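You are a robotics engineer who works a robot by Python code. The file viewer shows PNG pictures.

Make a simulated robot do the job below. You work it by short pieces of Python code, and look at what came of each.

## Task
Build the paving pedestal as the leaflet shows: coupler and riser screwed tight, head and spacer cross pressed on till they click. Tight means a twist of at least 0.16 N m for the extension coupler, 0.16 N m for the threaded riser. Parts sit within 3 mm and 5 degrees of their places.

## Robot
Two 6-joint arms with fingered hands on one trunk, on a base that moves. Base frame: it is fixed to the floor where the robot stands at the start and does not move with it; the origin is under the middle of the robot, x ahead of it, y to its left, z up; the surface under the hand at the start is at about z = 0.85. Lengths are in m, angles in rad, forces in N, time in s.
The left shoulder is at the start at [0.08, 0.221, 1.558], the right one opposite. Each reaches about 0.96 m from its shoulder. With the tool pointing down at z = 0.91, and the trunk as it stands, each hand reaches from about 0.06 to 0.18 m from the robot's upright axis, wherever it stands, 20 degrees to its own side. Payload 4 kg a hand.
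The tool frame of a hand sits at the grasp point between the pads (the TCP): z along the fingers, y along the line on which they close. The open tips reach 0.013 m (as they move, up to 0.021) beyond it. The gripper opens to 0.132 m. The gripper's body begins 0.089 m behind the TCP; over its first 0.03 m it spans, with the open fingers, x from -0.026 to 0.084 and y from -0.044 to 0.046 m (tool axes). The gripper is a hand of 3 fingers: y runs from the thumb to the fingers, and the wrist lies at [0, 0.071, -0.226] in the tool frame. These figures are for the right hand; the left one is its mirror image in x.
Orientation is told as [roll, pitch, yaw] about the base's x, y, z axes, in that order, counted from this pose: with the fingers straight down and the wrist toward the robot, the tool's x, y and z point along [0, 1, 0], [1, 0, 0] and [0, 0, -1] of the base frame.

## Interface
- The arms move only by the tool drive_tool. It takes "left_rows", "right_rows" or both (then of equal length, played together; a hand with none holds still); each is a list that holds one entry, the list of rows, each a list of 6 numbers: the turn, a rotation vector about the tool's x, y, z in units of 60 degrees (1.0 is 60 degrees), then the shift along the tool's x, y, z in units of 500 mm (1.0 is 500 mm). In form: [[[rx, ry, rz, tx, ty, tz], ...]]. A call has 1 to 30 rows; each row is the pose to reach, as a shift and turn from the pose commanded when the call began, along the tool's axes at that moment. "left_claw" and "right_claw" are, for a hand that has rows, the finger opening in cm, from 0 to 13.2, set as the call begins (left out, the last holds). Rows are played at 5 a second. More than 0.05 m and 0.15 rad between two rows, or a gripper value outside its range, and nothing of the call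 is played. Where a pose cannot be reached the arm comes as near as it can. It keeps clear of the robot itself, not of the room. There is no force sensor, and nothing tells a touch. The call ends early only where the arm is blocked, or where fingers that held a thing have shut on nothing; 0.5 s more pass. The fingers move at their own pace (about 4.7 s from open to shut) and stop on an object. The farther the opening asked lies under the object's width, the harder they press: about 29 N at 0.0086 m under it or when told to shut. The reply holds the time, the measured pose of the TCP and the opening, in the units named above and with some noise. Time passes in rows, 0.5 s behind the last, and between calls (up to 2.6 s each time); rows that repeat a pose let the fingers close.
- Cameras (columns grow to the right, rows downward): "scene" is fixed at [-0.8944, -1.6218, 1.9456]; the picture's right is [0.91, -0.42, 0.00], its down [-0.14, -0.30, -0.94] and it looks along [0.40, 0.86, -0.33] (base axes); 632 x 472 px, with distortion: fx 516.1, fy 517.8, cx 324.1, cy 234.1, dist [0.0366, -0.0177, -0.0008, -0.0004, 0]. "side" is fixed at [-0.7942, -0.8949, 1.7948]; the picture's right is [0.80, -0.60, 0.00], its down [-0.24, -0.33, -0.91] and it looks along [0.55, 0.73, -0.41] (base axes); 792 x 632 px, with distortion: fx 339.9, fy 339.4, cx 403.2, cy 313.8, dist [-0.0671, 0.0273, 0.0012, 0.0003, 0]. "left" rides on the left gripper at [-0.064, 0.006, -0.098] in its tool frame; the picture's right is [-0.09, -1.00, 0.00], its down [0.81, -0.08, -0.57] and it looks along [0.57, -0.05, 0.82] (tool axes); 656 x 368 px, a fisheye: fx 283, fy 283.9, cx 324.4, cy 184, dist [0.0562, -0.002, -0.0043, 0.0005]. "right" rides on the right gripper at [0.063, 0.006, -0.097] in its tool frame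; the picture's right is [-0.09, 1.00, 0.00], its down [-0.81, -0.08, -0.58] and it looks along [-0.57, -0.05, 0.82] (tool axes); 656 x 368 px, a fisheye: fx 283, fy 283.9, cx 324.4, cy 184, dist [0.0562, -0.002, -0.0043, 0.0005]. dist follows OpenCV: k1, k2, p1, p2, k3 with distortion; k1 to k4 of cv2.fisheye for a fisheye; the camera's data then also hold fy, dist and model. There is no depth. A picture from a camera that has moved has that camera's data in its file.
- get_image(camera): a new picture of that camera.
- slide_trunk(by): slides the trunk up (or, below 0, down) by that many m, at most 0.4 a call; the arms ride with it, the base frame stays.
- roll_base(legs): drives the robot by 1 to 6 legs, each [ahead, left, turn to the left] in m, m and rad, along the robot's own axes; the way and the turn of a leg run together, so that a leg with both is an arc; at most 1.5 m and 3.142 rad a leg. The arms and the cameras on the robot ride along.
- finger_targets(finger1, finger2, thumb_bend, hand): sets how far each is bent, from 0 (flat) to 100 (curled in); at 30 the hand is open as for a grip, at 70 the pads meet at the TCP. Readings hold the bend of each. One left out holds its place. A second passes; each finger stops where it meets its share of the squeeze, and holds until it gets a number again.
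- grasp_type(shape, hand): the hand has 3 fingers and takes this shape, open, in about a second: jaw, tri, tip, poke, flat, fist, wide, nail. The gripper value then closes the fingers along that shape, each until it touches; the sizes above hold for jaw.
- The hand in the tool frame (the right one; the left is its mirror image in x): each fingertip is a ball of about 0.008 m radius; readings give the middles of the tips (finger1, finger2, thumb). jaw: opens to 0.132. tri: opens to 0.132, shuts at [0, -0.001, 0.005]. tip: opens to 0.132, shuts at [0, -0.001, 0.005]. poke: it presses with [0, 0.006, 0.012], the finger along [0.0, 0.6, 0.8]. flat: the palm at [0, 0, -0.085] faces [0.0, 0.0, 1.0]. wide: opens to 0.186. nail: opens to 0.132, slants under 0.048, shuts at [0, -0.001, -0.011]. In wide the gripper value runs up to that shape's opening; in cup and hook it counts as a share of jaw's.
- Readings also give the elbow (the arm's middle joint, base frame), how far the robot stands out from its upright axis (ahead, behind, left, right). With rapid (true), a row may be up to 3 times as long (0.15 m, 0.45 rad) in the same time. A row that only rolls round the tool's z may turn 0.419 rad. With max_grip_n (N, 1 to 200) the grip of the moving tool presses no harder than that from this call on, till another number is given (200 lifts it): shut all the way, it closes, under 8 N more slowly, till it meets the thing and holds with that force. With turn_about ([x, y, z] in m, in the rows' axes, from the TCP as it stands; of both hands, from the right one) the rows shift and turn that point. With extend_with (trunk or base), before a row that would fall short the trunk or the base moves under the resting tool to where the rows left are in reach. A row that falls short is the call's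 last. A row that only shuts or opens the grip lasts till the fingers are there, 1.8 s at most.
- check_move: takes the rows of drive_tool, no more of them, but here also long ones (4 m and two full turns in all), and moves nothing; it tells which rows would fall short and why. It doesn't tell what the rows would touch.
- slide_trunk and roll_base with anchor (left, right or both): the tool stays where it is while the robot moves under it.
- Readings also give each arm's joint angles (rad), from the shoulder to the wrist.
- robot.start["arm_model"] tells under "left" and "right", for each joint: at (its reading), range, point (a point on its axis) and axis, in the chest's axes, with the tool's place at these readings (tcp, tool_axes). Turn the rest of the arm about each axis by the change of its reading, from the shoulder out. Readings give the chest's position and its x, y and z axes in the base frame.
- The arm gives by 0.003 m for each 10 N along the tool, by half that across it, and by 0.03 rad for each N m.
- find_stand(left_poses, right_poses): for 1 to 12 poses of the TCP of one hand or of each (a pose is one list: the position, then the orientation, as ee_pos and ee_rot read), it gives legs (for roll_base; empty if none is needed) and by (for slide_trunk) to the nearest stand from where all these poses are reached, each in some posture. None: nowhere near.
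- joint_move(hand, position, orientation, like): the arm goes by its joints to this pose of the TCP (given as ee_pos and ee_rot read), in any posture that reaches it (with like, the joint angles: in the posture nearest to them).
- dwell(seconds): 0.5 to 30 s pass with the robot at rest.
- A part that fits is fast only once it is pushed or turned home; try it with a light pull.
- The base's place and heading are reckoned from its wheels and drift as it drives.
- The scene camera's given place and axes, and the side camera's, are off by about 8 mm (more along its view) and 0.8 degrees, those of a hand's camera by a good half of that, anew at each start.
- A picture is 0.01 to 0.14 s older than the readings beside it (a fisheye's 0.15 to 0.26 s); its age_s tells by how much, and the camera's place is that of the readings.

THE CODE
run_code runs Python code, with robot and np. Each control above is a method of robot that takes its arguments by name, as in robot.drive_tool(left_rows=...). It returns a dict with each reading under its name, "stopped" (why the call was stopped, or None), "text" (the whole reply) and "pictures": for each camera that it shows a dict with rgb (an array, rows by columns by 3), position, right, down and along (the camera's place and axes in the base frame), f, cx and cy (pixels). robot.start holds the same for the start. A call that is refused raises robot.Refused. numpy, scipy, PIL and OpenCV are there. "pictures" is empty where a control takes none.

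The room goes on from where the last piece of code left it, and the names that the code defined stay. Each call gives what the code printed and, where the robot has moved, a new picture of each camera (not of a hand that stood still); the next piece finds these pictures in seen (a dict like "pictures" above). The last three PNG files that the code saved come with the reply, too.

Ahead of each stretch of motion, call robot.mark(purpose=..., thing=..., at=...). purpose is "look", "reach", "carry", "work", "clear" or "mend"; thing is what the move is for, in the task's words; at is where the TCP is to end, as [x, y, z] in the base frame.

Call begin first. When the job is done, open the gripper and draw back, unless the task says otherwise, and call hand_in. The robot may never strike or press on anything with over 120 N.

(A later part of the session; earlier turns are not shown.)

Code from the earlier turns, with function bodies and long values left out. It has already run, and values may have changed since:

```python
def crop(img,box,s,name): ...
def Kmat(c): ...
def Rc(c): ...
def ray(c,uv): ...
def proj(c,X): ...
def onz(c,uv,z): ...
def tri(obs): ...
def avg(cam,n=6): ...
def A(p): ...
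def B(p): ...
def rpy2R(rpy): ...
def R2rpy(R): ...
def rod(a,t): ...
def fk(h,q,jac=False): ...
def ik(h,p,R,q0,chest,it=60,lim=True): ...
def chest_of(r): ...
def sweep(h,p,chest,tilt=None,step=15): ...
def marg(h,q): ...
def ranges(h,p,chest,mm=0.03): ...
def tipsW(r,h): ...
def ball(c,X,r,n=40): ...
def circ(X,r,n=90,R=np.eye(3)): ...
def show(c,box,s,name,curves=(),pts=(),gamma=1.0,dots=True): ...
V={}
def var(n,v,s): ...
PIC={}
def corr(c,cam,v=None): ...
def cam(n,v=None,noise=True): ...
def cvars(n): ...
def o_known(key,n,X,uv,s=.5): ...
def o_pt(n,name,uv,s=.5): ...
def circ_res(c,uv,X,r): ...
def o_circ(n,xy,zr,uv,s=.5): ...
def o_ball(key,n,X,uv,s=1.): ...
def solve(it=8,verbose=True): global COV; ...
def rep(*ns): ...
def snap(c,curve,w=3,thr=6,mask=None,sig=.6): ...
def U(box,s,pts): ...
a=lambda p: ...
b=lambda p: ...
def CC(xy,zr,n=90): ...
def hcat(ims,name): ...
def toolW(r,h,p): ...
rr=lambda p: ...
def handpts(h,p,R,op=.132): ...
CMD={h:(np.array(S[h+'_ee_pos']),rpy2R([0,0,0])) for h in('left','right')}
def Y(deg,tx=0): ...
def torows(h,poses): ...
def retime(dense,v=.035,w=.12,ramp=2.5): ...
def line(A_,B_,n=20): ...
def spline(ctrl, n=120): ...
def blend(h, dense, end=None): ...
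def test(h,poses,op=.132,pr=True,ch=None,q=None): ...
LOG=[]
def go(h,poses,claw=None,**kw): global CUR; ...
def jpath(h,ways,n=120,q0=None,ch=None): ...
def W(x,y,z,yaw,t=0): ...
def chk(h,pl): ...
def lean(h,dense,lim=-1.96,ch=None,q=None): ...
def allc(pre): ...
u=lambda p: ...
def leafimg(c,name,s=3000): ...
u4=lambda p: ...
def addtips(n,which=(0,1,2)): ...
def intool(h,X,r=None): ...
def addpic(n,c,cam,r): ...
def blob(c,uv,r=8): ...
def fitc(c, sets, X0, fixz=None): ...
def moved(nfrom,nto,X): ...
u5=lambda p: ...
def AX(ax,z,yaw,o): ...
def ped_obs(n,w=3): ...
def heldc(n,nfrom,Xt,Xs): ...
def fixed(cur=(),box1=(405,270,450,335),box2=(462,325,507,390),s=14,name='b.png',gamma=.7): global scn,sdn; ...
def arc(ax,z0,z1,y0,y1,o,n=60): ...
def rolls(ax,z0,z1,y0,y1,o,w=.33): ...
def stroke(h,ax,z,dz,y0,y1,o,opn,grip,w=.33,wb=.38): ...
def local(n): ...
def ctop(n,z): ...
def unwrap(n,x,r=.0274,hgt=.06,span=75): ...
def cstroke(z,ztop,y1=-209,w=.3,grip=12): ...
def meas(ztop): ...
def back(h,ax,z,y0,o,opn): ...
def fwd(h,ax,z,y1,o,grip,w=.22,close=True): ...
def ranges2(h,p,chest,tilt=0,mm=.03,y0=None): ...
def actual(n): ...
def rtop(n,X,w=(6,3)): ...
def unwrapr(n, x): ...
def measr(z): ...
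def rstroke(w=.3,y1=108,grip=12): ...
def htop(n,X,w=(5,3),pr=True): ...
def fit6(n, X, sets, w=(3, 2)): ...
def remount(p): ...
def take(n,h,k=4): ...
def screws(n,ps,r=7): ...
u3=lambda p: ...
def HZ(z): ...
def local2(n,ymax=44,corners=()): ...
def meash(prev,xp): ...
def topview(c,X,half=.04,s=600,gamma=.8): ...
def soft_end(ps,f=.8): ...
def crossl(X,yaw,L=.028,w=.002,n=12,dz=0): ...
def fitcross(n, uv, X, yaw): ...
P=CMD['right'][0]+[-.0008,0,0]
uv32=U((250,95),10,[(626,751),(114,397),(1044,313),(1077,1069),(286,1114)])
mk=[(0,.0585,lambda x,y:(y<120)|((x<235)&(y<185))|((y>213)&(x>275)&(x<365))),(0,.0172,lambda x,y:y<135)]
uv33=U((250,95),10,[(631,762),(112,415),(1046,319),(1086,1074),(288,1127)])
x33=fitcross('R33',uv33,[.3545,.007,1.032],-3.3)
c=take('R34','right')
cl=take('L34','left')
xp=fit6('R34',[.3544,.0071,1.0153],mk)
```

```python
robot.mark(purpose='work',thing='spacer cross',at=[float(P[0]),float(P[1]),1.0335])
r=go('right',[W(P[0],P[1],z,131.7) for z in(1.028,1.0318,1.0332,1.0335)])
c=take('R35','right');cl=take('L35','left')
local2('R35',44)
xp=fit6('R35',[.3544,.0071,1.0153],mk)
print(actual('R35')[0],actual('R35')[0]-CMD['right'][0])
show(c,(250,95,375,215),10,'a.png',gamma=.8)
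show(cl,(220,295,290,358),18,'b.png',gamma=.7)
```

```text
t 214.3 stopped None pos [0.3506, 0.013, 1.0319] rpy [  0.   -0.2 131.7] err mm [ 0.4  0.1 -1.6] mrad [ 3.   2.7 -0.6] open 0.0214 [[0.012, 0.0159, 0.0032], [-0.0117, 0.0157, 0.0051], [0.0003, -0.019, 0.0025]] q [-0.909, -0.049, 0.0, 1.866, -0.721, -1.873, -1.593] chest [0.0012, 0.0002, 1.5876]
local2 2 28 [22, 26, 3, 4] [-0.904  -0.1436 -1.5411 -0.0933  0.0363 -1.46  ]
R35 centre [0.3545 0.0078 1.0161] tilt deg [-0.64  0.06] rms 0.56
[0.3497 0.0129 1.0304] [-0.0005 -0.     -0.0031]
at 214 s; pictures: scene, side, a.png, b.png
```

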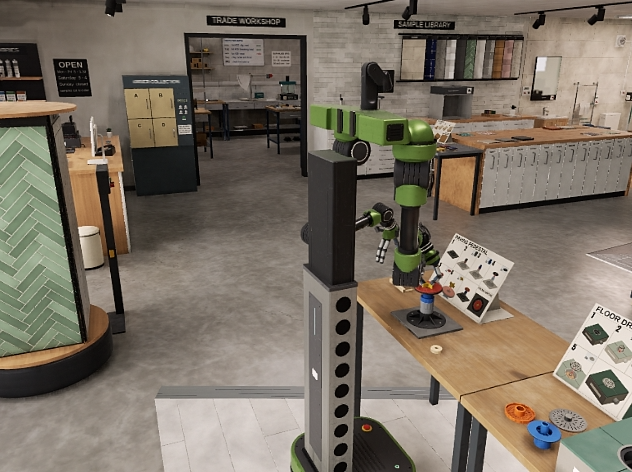

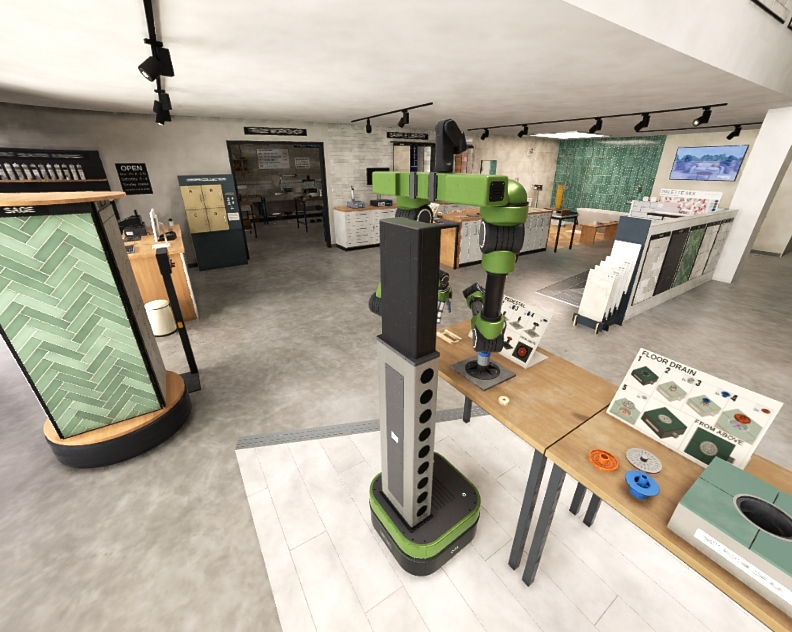

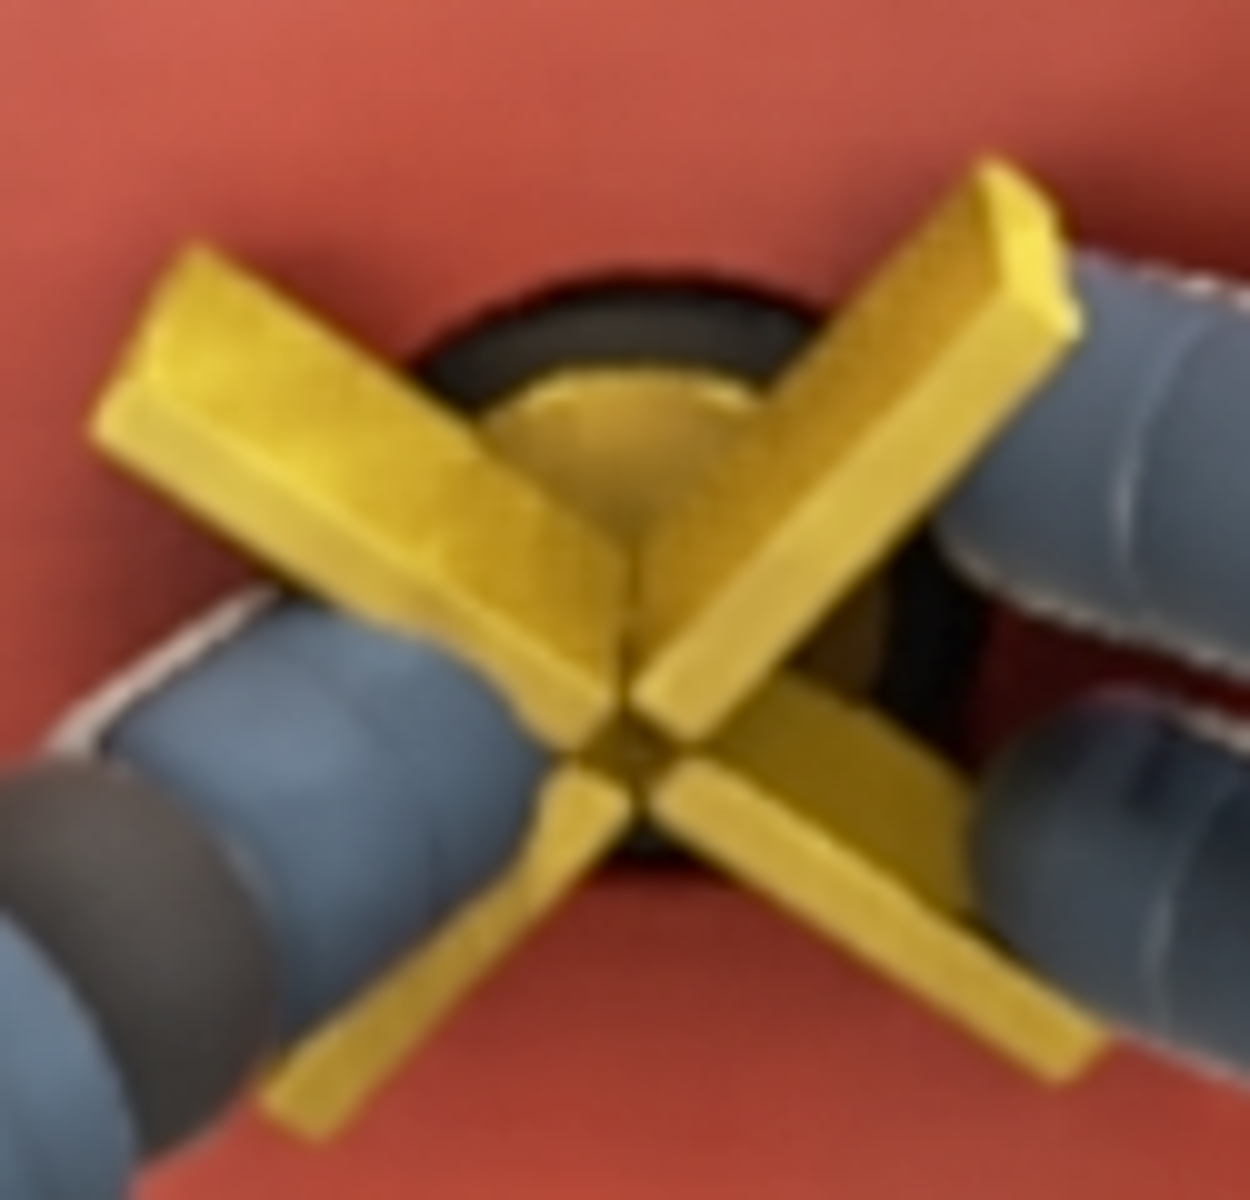

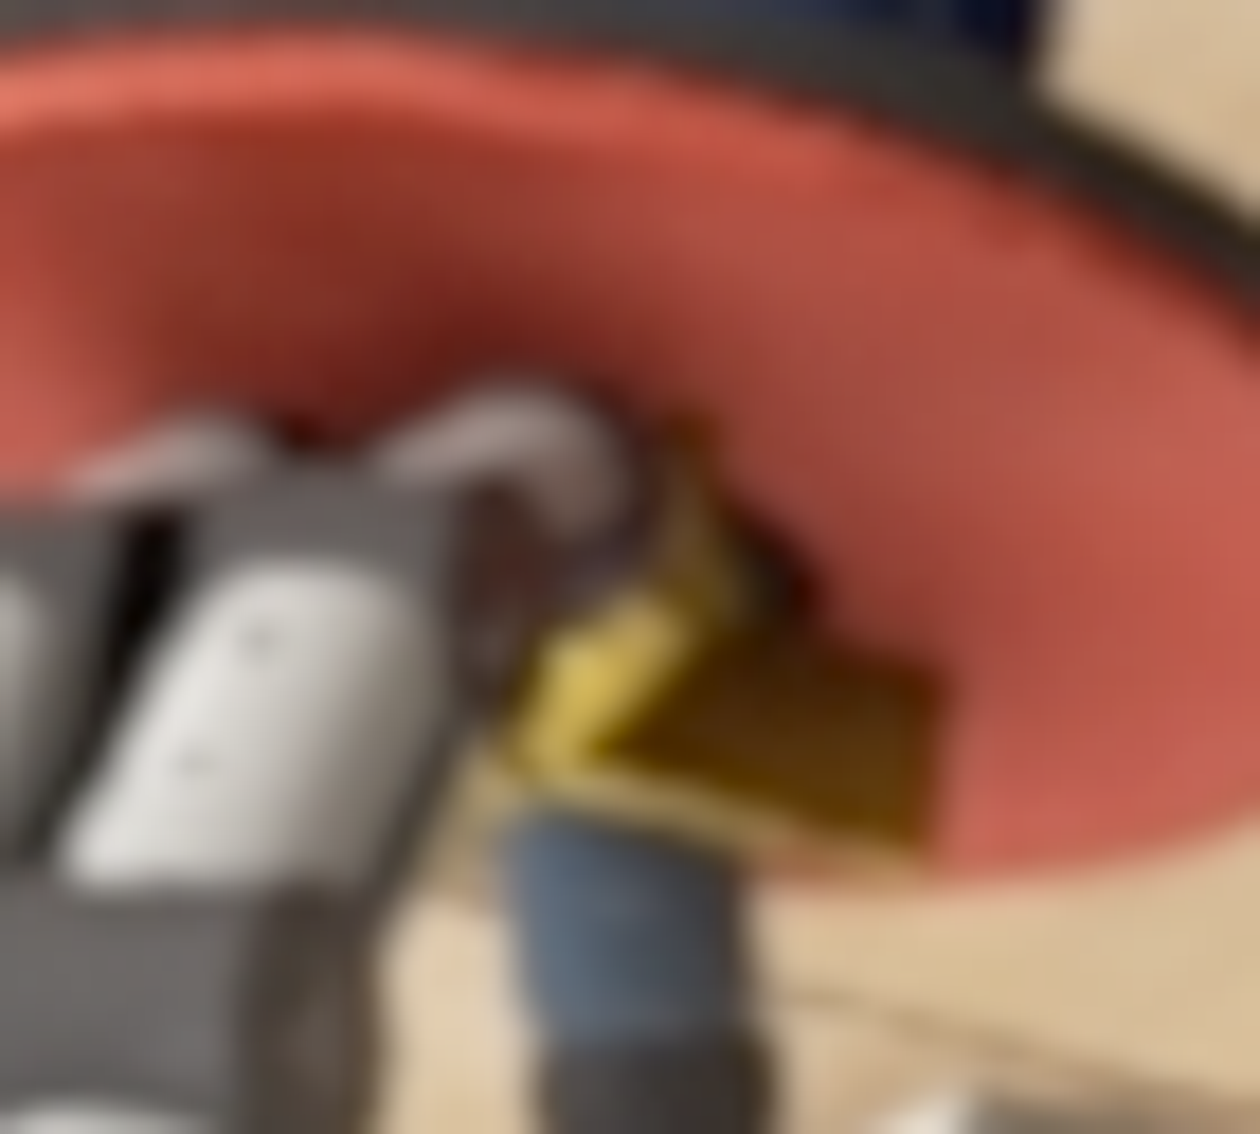

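```python
first=[W(P[0],P[1],z,131.7) for z in(1.0328,1.0338,1.038,1.047)]
dense=spline([[P[0],P[1],1.047,131.7,0],[P[0],P[1],1.085,132.5,0],[.335,-.06,1.105,143,0],[.31,-.19,1.11,158,0]])
pr=first+soft_end(retime(dense,.034,.12,2))
test('right',pr,op=.08)
t=robot.check_move(right_rows=[torows('right',pr)])['text'];print(t)
if t.startswith('every row'):
    robot.mark(purpose='clear',thing='spacer cross',at=[.31,-.19,1.11])
    r=go('right',pr,claw=9.0)
    c=take('R36','right');cl=take('L36','left')
    u=proj(c,np.array([.3544,.0071,.97]))[0].astype(int);print(u)
    show(c,(u[0]-110,max(0,u[1]-150),u[0]+110,min(368,u[1]+100)),5,'a.png',gamma=.8)
    show(cl,(185,220,335,365),9,'b.png',gamma=.7)
```

```text
[0.35  0.013 1.033] [  0.   0. 132.] [-0.91 -0.04  0.    1.86 -0.72 -1.88 -1.6 ] e0.0000 m0.13 leaf0.227 zmin1.020
[0.35  0.013 1.034] [  0.   0. 132.] [-0.91 -0.04  0.    1.87 -0.73 -1.88 -1.6 ] e0.0000 m0.12 leaf0.228 zmin1.021
[0.35  0.013 1.038] [  0.   0. 132.] [-0.91 -0.04  0.    1.88 -0.73 -1.89 -1.61] e0.0000 m0.11 leaf0.230 zmin1.025
[0.35  0.013 1.047] [  0.   0. 132.] [-0.91 -0.03  0.    1.9  -0.73 -1.91 -1.63] e0.0000 m0.09 leaf0.234 zmin1.034
[0.35  0.011 1.064] [  0.   0. 132.] [-0.91 -0.03  0.    1.95 -0.75 -1.94 -1.68] e0.0000 m0.07 leaf0.242 zmin1.051
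[ 0.346 -0.009  1.089] [  0.   0. 136.] [-0.88 -0.07  0.    2.07 -0.76 -1.95 -1.79] e0.0000 m0.06 leaf0.255 zmin1.076
[ 0.339 -0.041  1.099] [  0.   0. 140.] [-0.83 -0.15  0.    2.17 -0.74 -1.89 -1.9 ] e0.0000 m0.12 leaf0.261 zmin1.086
[ 0.332 -0.074  1.103] [  0.   0. 144.] [-0.77 -0.24  0.    2.27 -0.71 -1.81 -2.  ] e0.0000 m0.20 leaf0.265 zmin1.090
[ 0.326 -0.107  1.106] [  0.   0. 148.] [-0.68 -0.33  0.    2.34 -0.66 -1.71 -2.11] e0.0000 m0.22 leaf0.271 zmin1.093
[ 0.32  -0.14   1.108] [  0.   0. 152.] [-0.57 -0.41  0.    2.41 -0.59 -1.6  -2.23] e0.0000 m0.16 leaf0.280 zmin1.095
[ 0.313 -0.173  1.109] [  0.   0. 156.] [-0.43 -0.49  0.    2.46 -0.5  -1.48 -2.38] e0.0000 m0.10 leaf0.292 zmin1.096
[ 0.311 -0.187  1.11 ] [  0.   0. 158.] [-0.36 -0.52  0.    2.48 -0.46 -1.42 -2.45] e0.0000 m0.09 leaf0.298 zmin1.097
[ 0.31 -0.19  1.11] [  0.   0. 158.] [-0.34 -0.53  0.    2.48 -0.44 -1.41 -2.47] e0.0000 m0.08 leaf0.299 zmin1.097
every row is in reach
right fingertips at the last pose, as now bent (base frame): [[0.291, -0.196, 1.106], [0.299, -0.174, 1.105], [0.327, -0.198, 1.107]]
t 218.7 stopped None pos [0.3088, -0.1911, 1.11] rpy [  0.   0. 158.] err mm [-1.2 -1.1  0. ] mrad [ 0.   0.  -0.6] open 0.0903 [[0.0121, 0.0525, 0.0049], [-0.0124, 0.0524, 0.0047], [0.0006, -0.0531, 0.0051]] q [-0.332, -0.538, 0.0, 2.484, -0.442, -1.398, -2.473] chest [0.0016, -0.0005, 1.5879]
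[365 245]
at 219 s; pictures: scene, right, side, a.png, b.png
```

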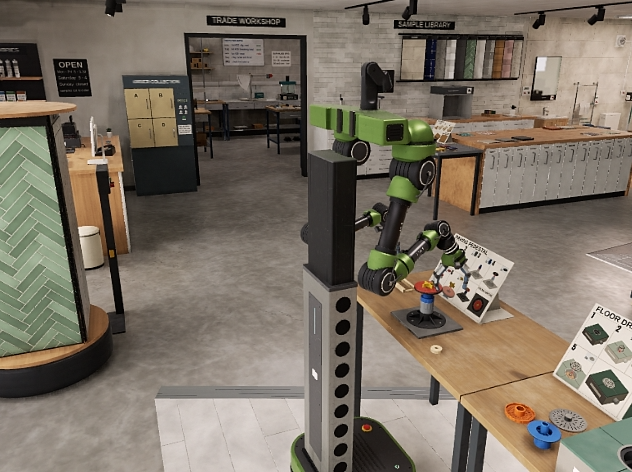

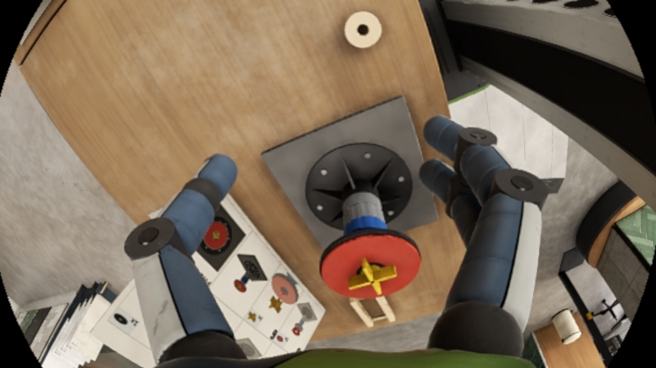

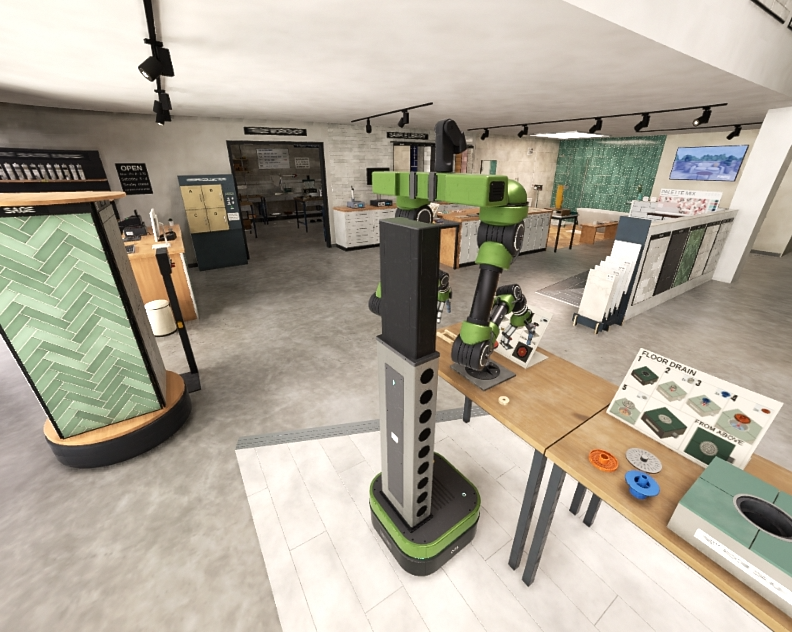

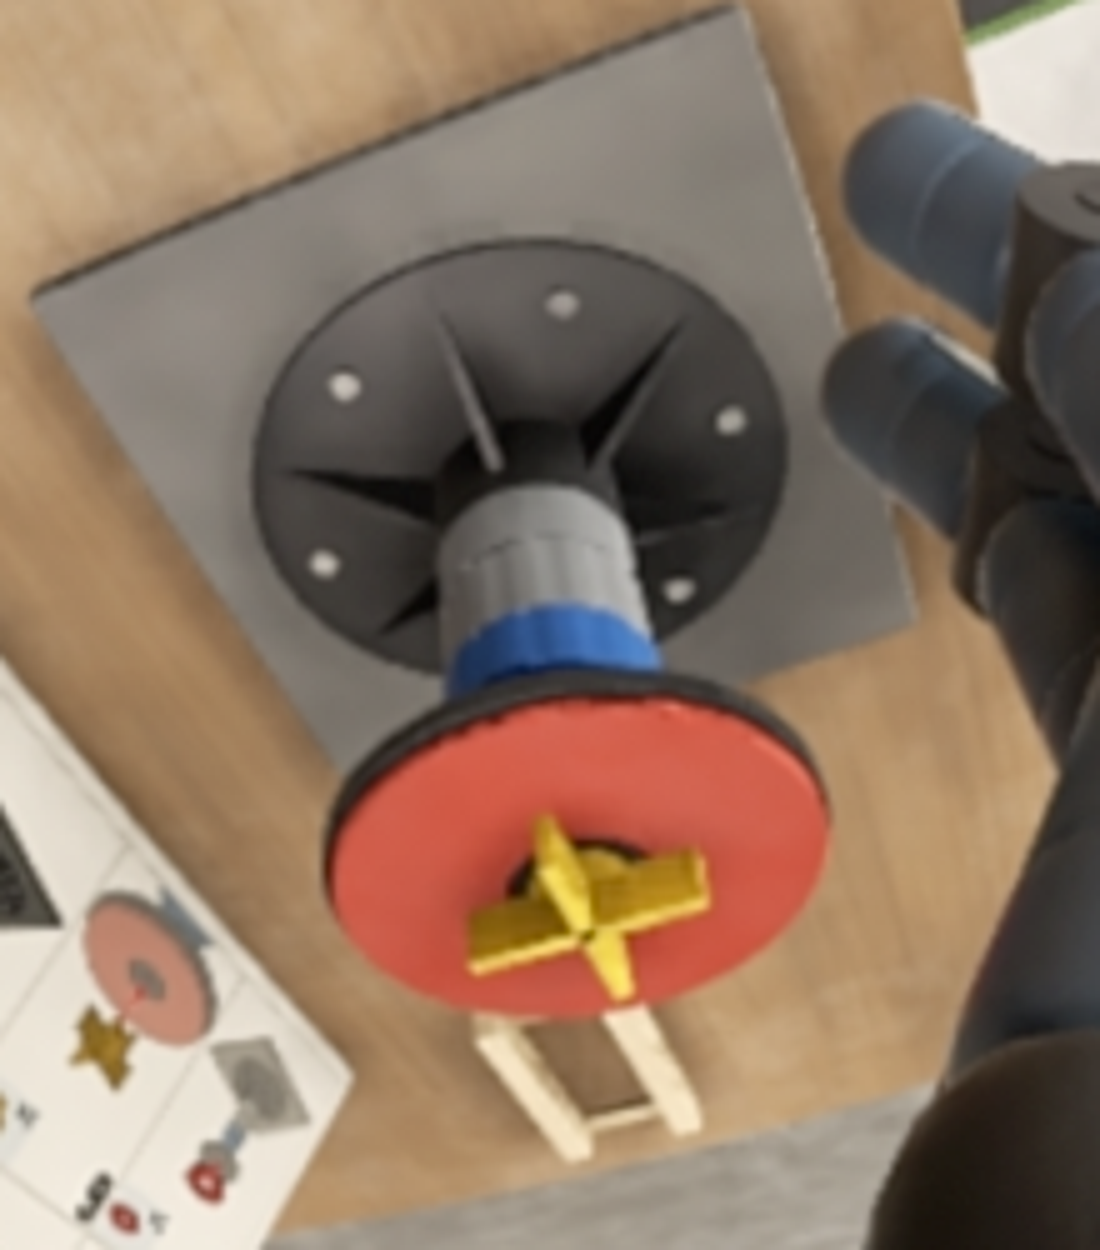

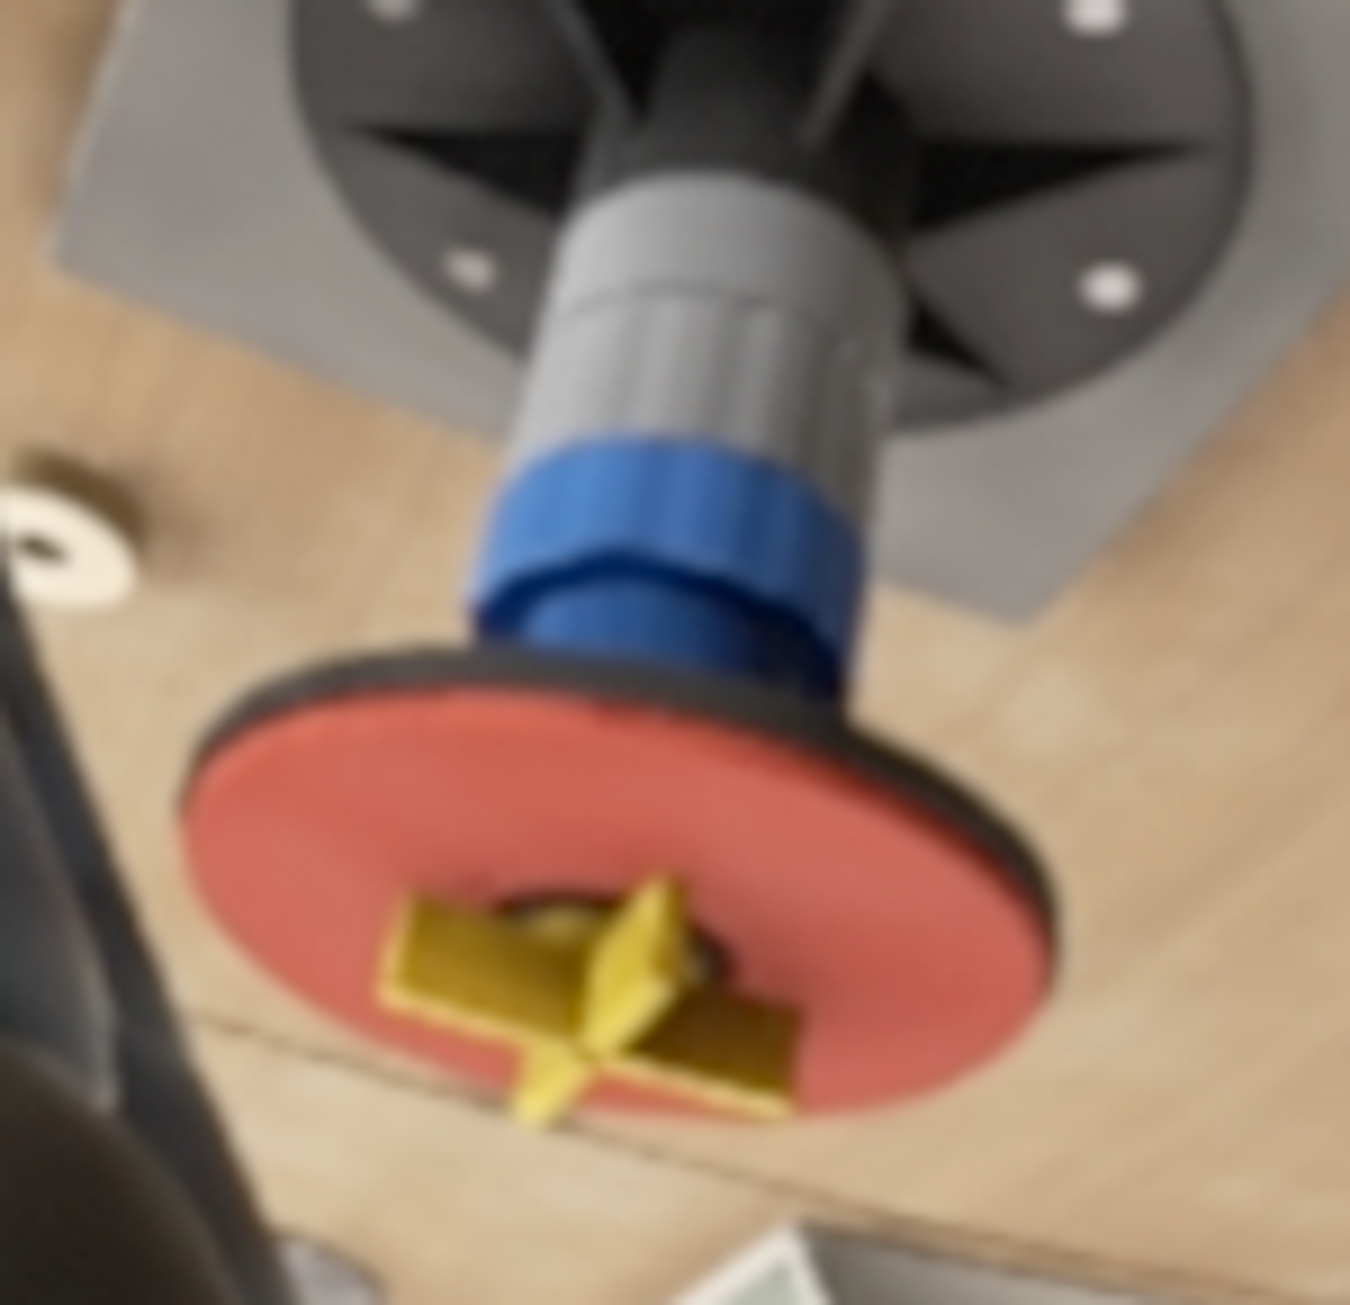

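```python
local2('R36',200)
c=cam('R36')
xp=fit6('R36',[.3544,.0071,1.0153],[(0,.0585,lambda x,y:not(y>290 and 370<x<390))],w=(3,2))
x36=fitcross('R36',U((255,95),5,[(587,936),(471,971),(709,900),(622,996),(548,865)]),[.3544,.0071,1.0315],-3.3)
print(x36[:3]-xp[:3])
X=np.array([xp[0],xp[1],xp[2]+.016])
cl=cam('L36')
xl=fit6('L36',[.3531,.0075,1.0151],[(0,.0585,lambda x,y:(y<336)|(x>280))],w=(3,2));Xl=xl[:3]+[0,0,.016]
hcat([show(c,(335,245,410,305),10,None,[crossl(X,-3.3)],gamma=.8),show(cl,(215,300,290,360),10,None,[crossl(Xl,-3.3)],gamma=.8)],'a.png')
s0=robot.start['pictures']['scene'];s1=robot.get_image(camera='scene')['pictures']['scene']
hcat([show(s0,(345,215,632,472),3,None),show(s1,(345,215,632,472),3,None)],'b.png')
show(c,(185,195,335,350),8,'c.png',gamma=.8)
```

```text
local2 4 83 [] [ 0.6703  1.3007 -0.3121 -0.4709 -0.447  -0.574 ]
R36 centre [0.3543 0.0085 1.0163] tilt deg [ 0.49 -0.59] rms 0.51
R36 cross [0.354  0.005  1.0346] yaw -3.4 tilt [-0.1 -1.3] rms 0.4
[-0.0003 -0.0035  0.0182]
L36 centre [0.355  0.0063 1.0153] tilt deg [-0.75 -1.31] rms 0.49
at 219 s; pictures: a.png, b.png, c.png
```

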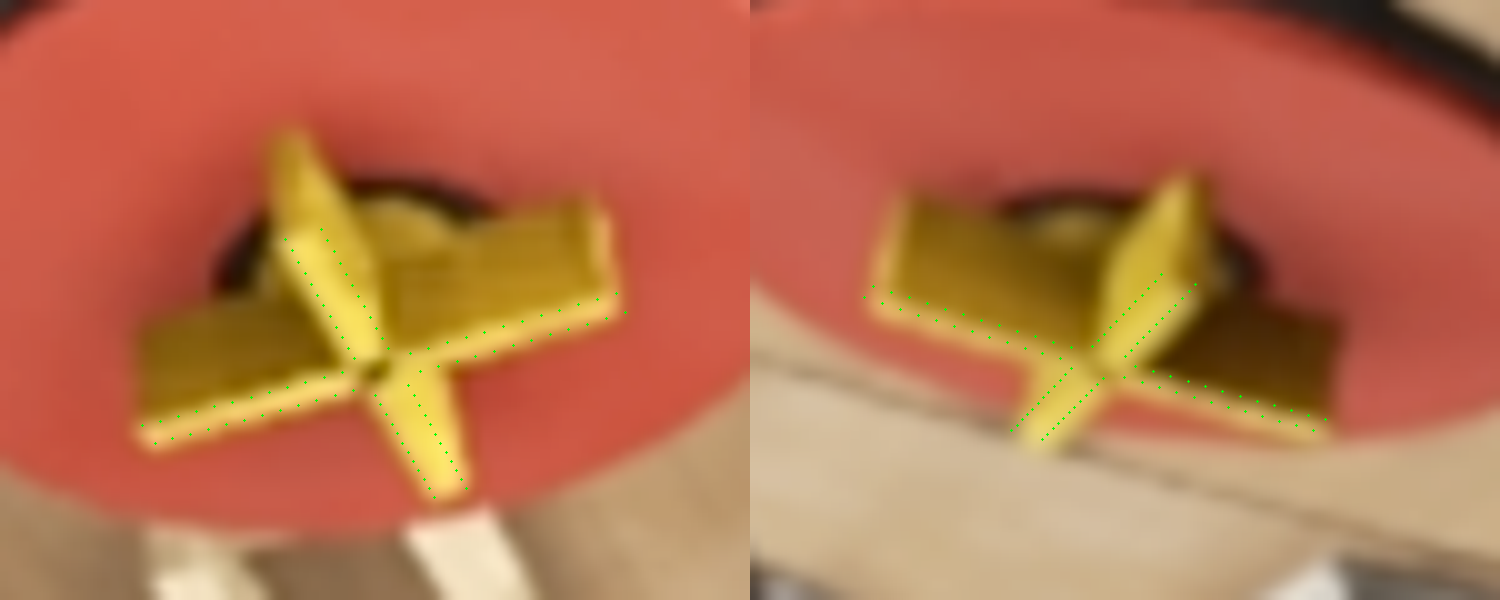

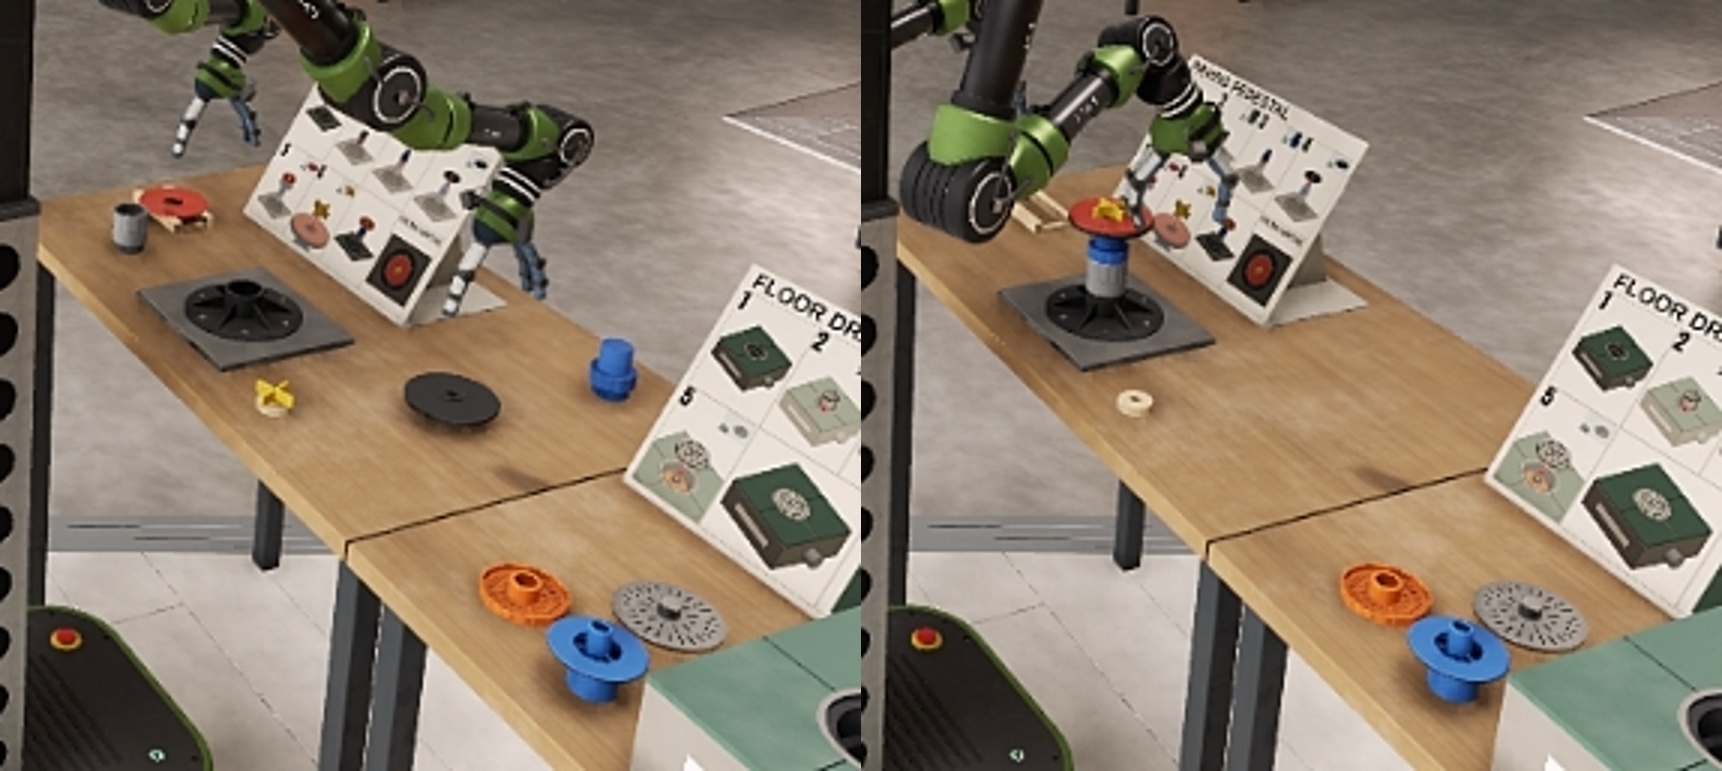

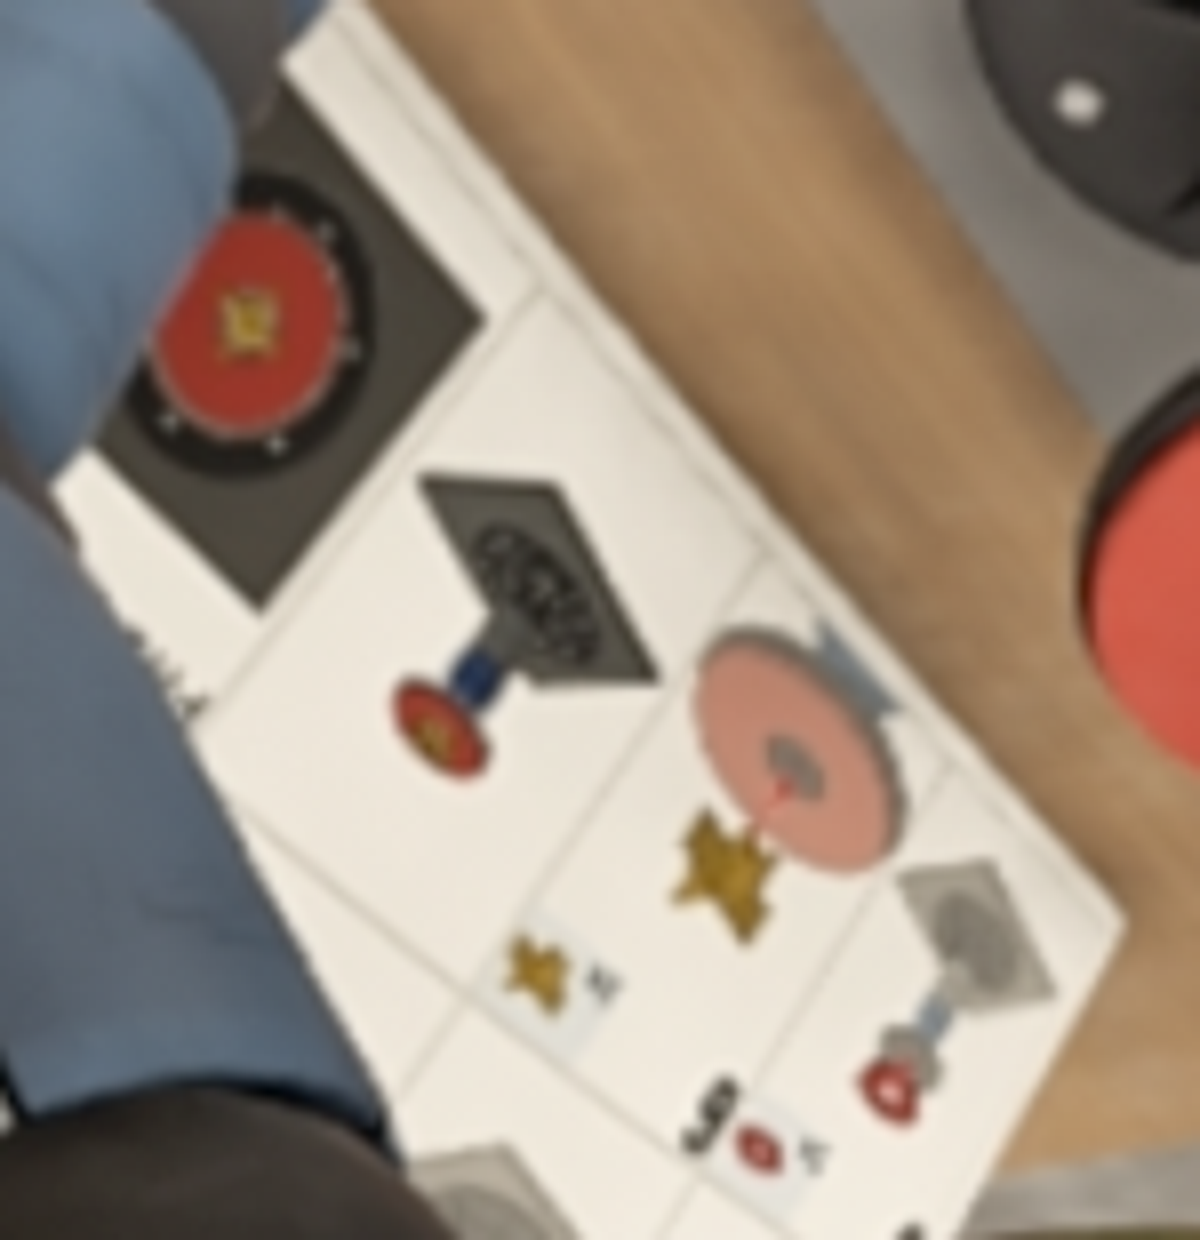

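Request:
hand_in()

```text
Handed in.
```

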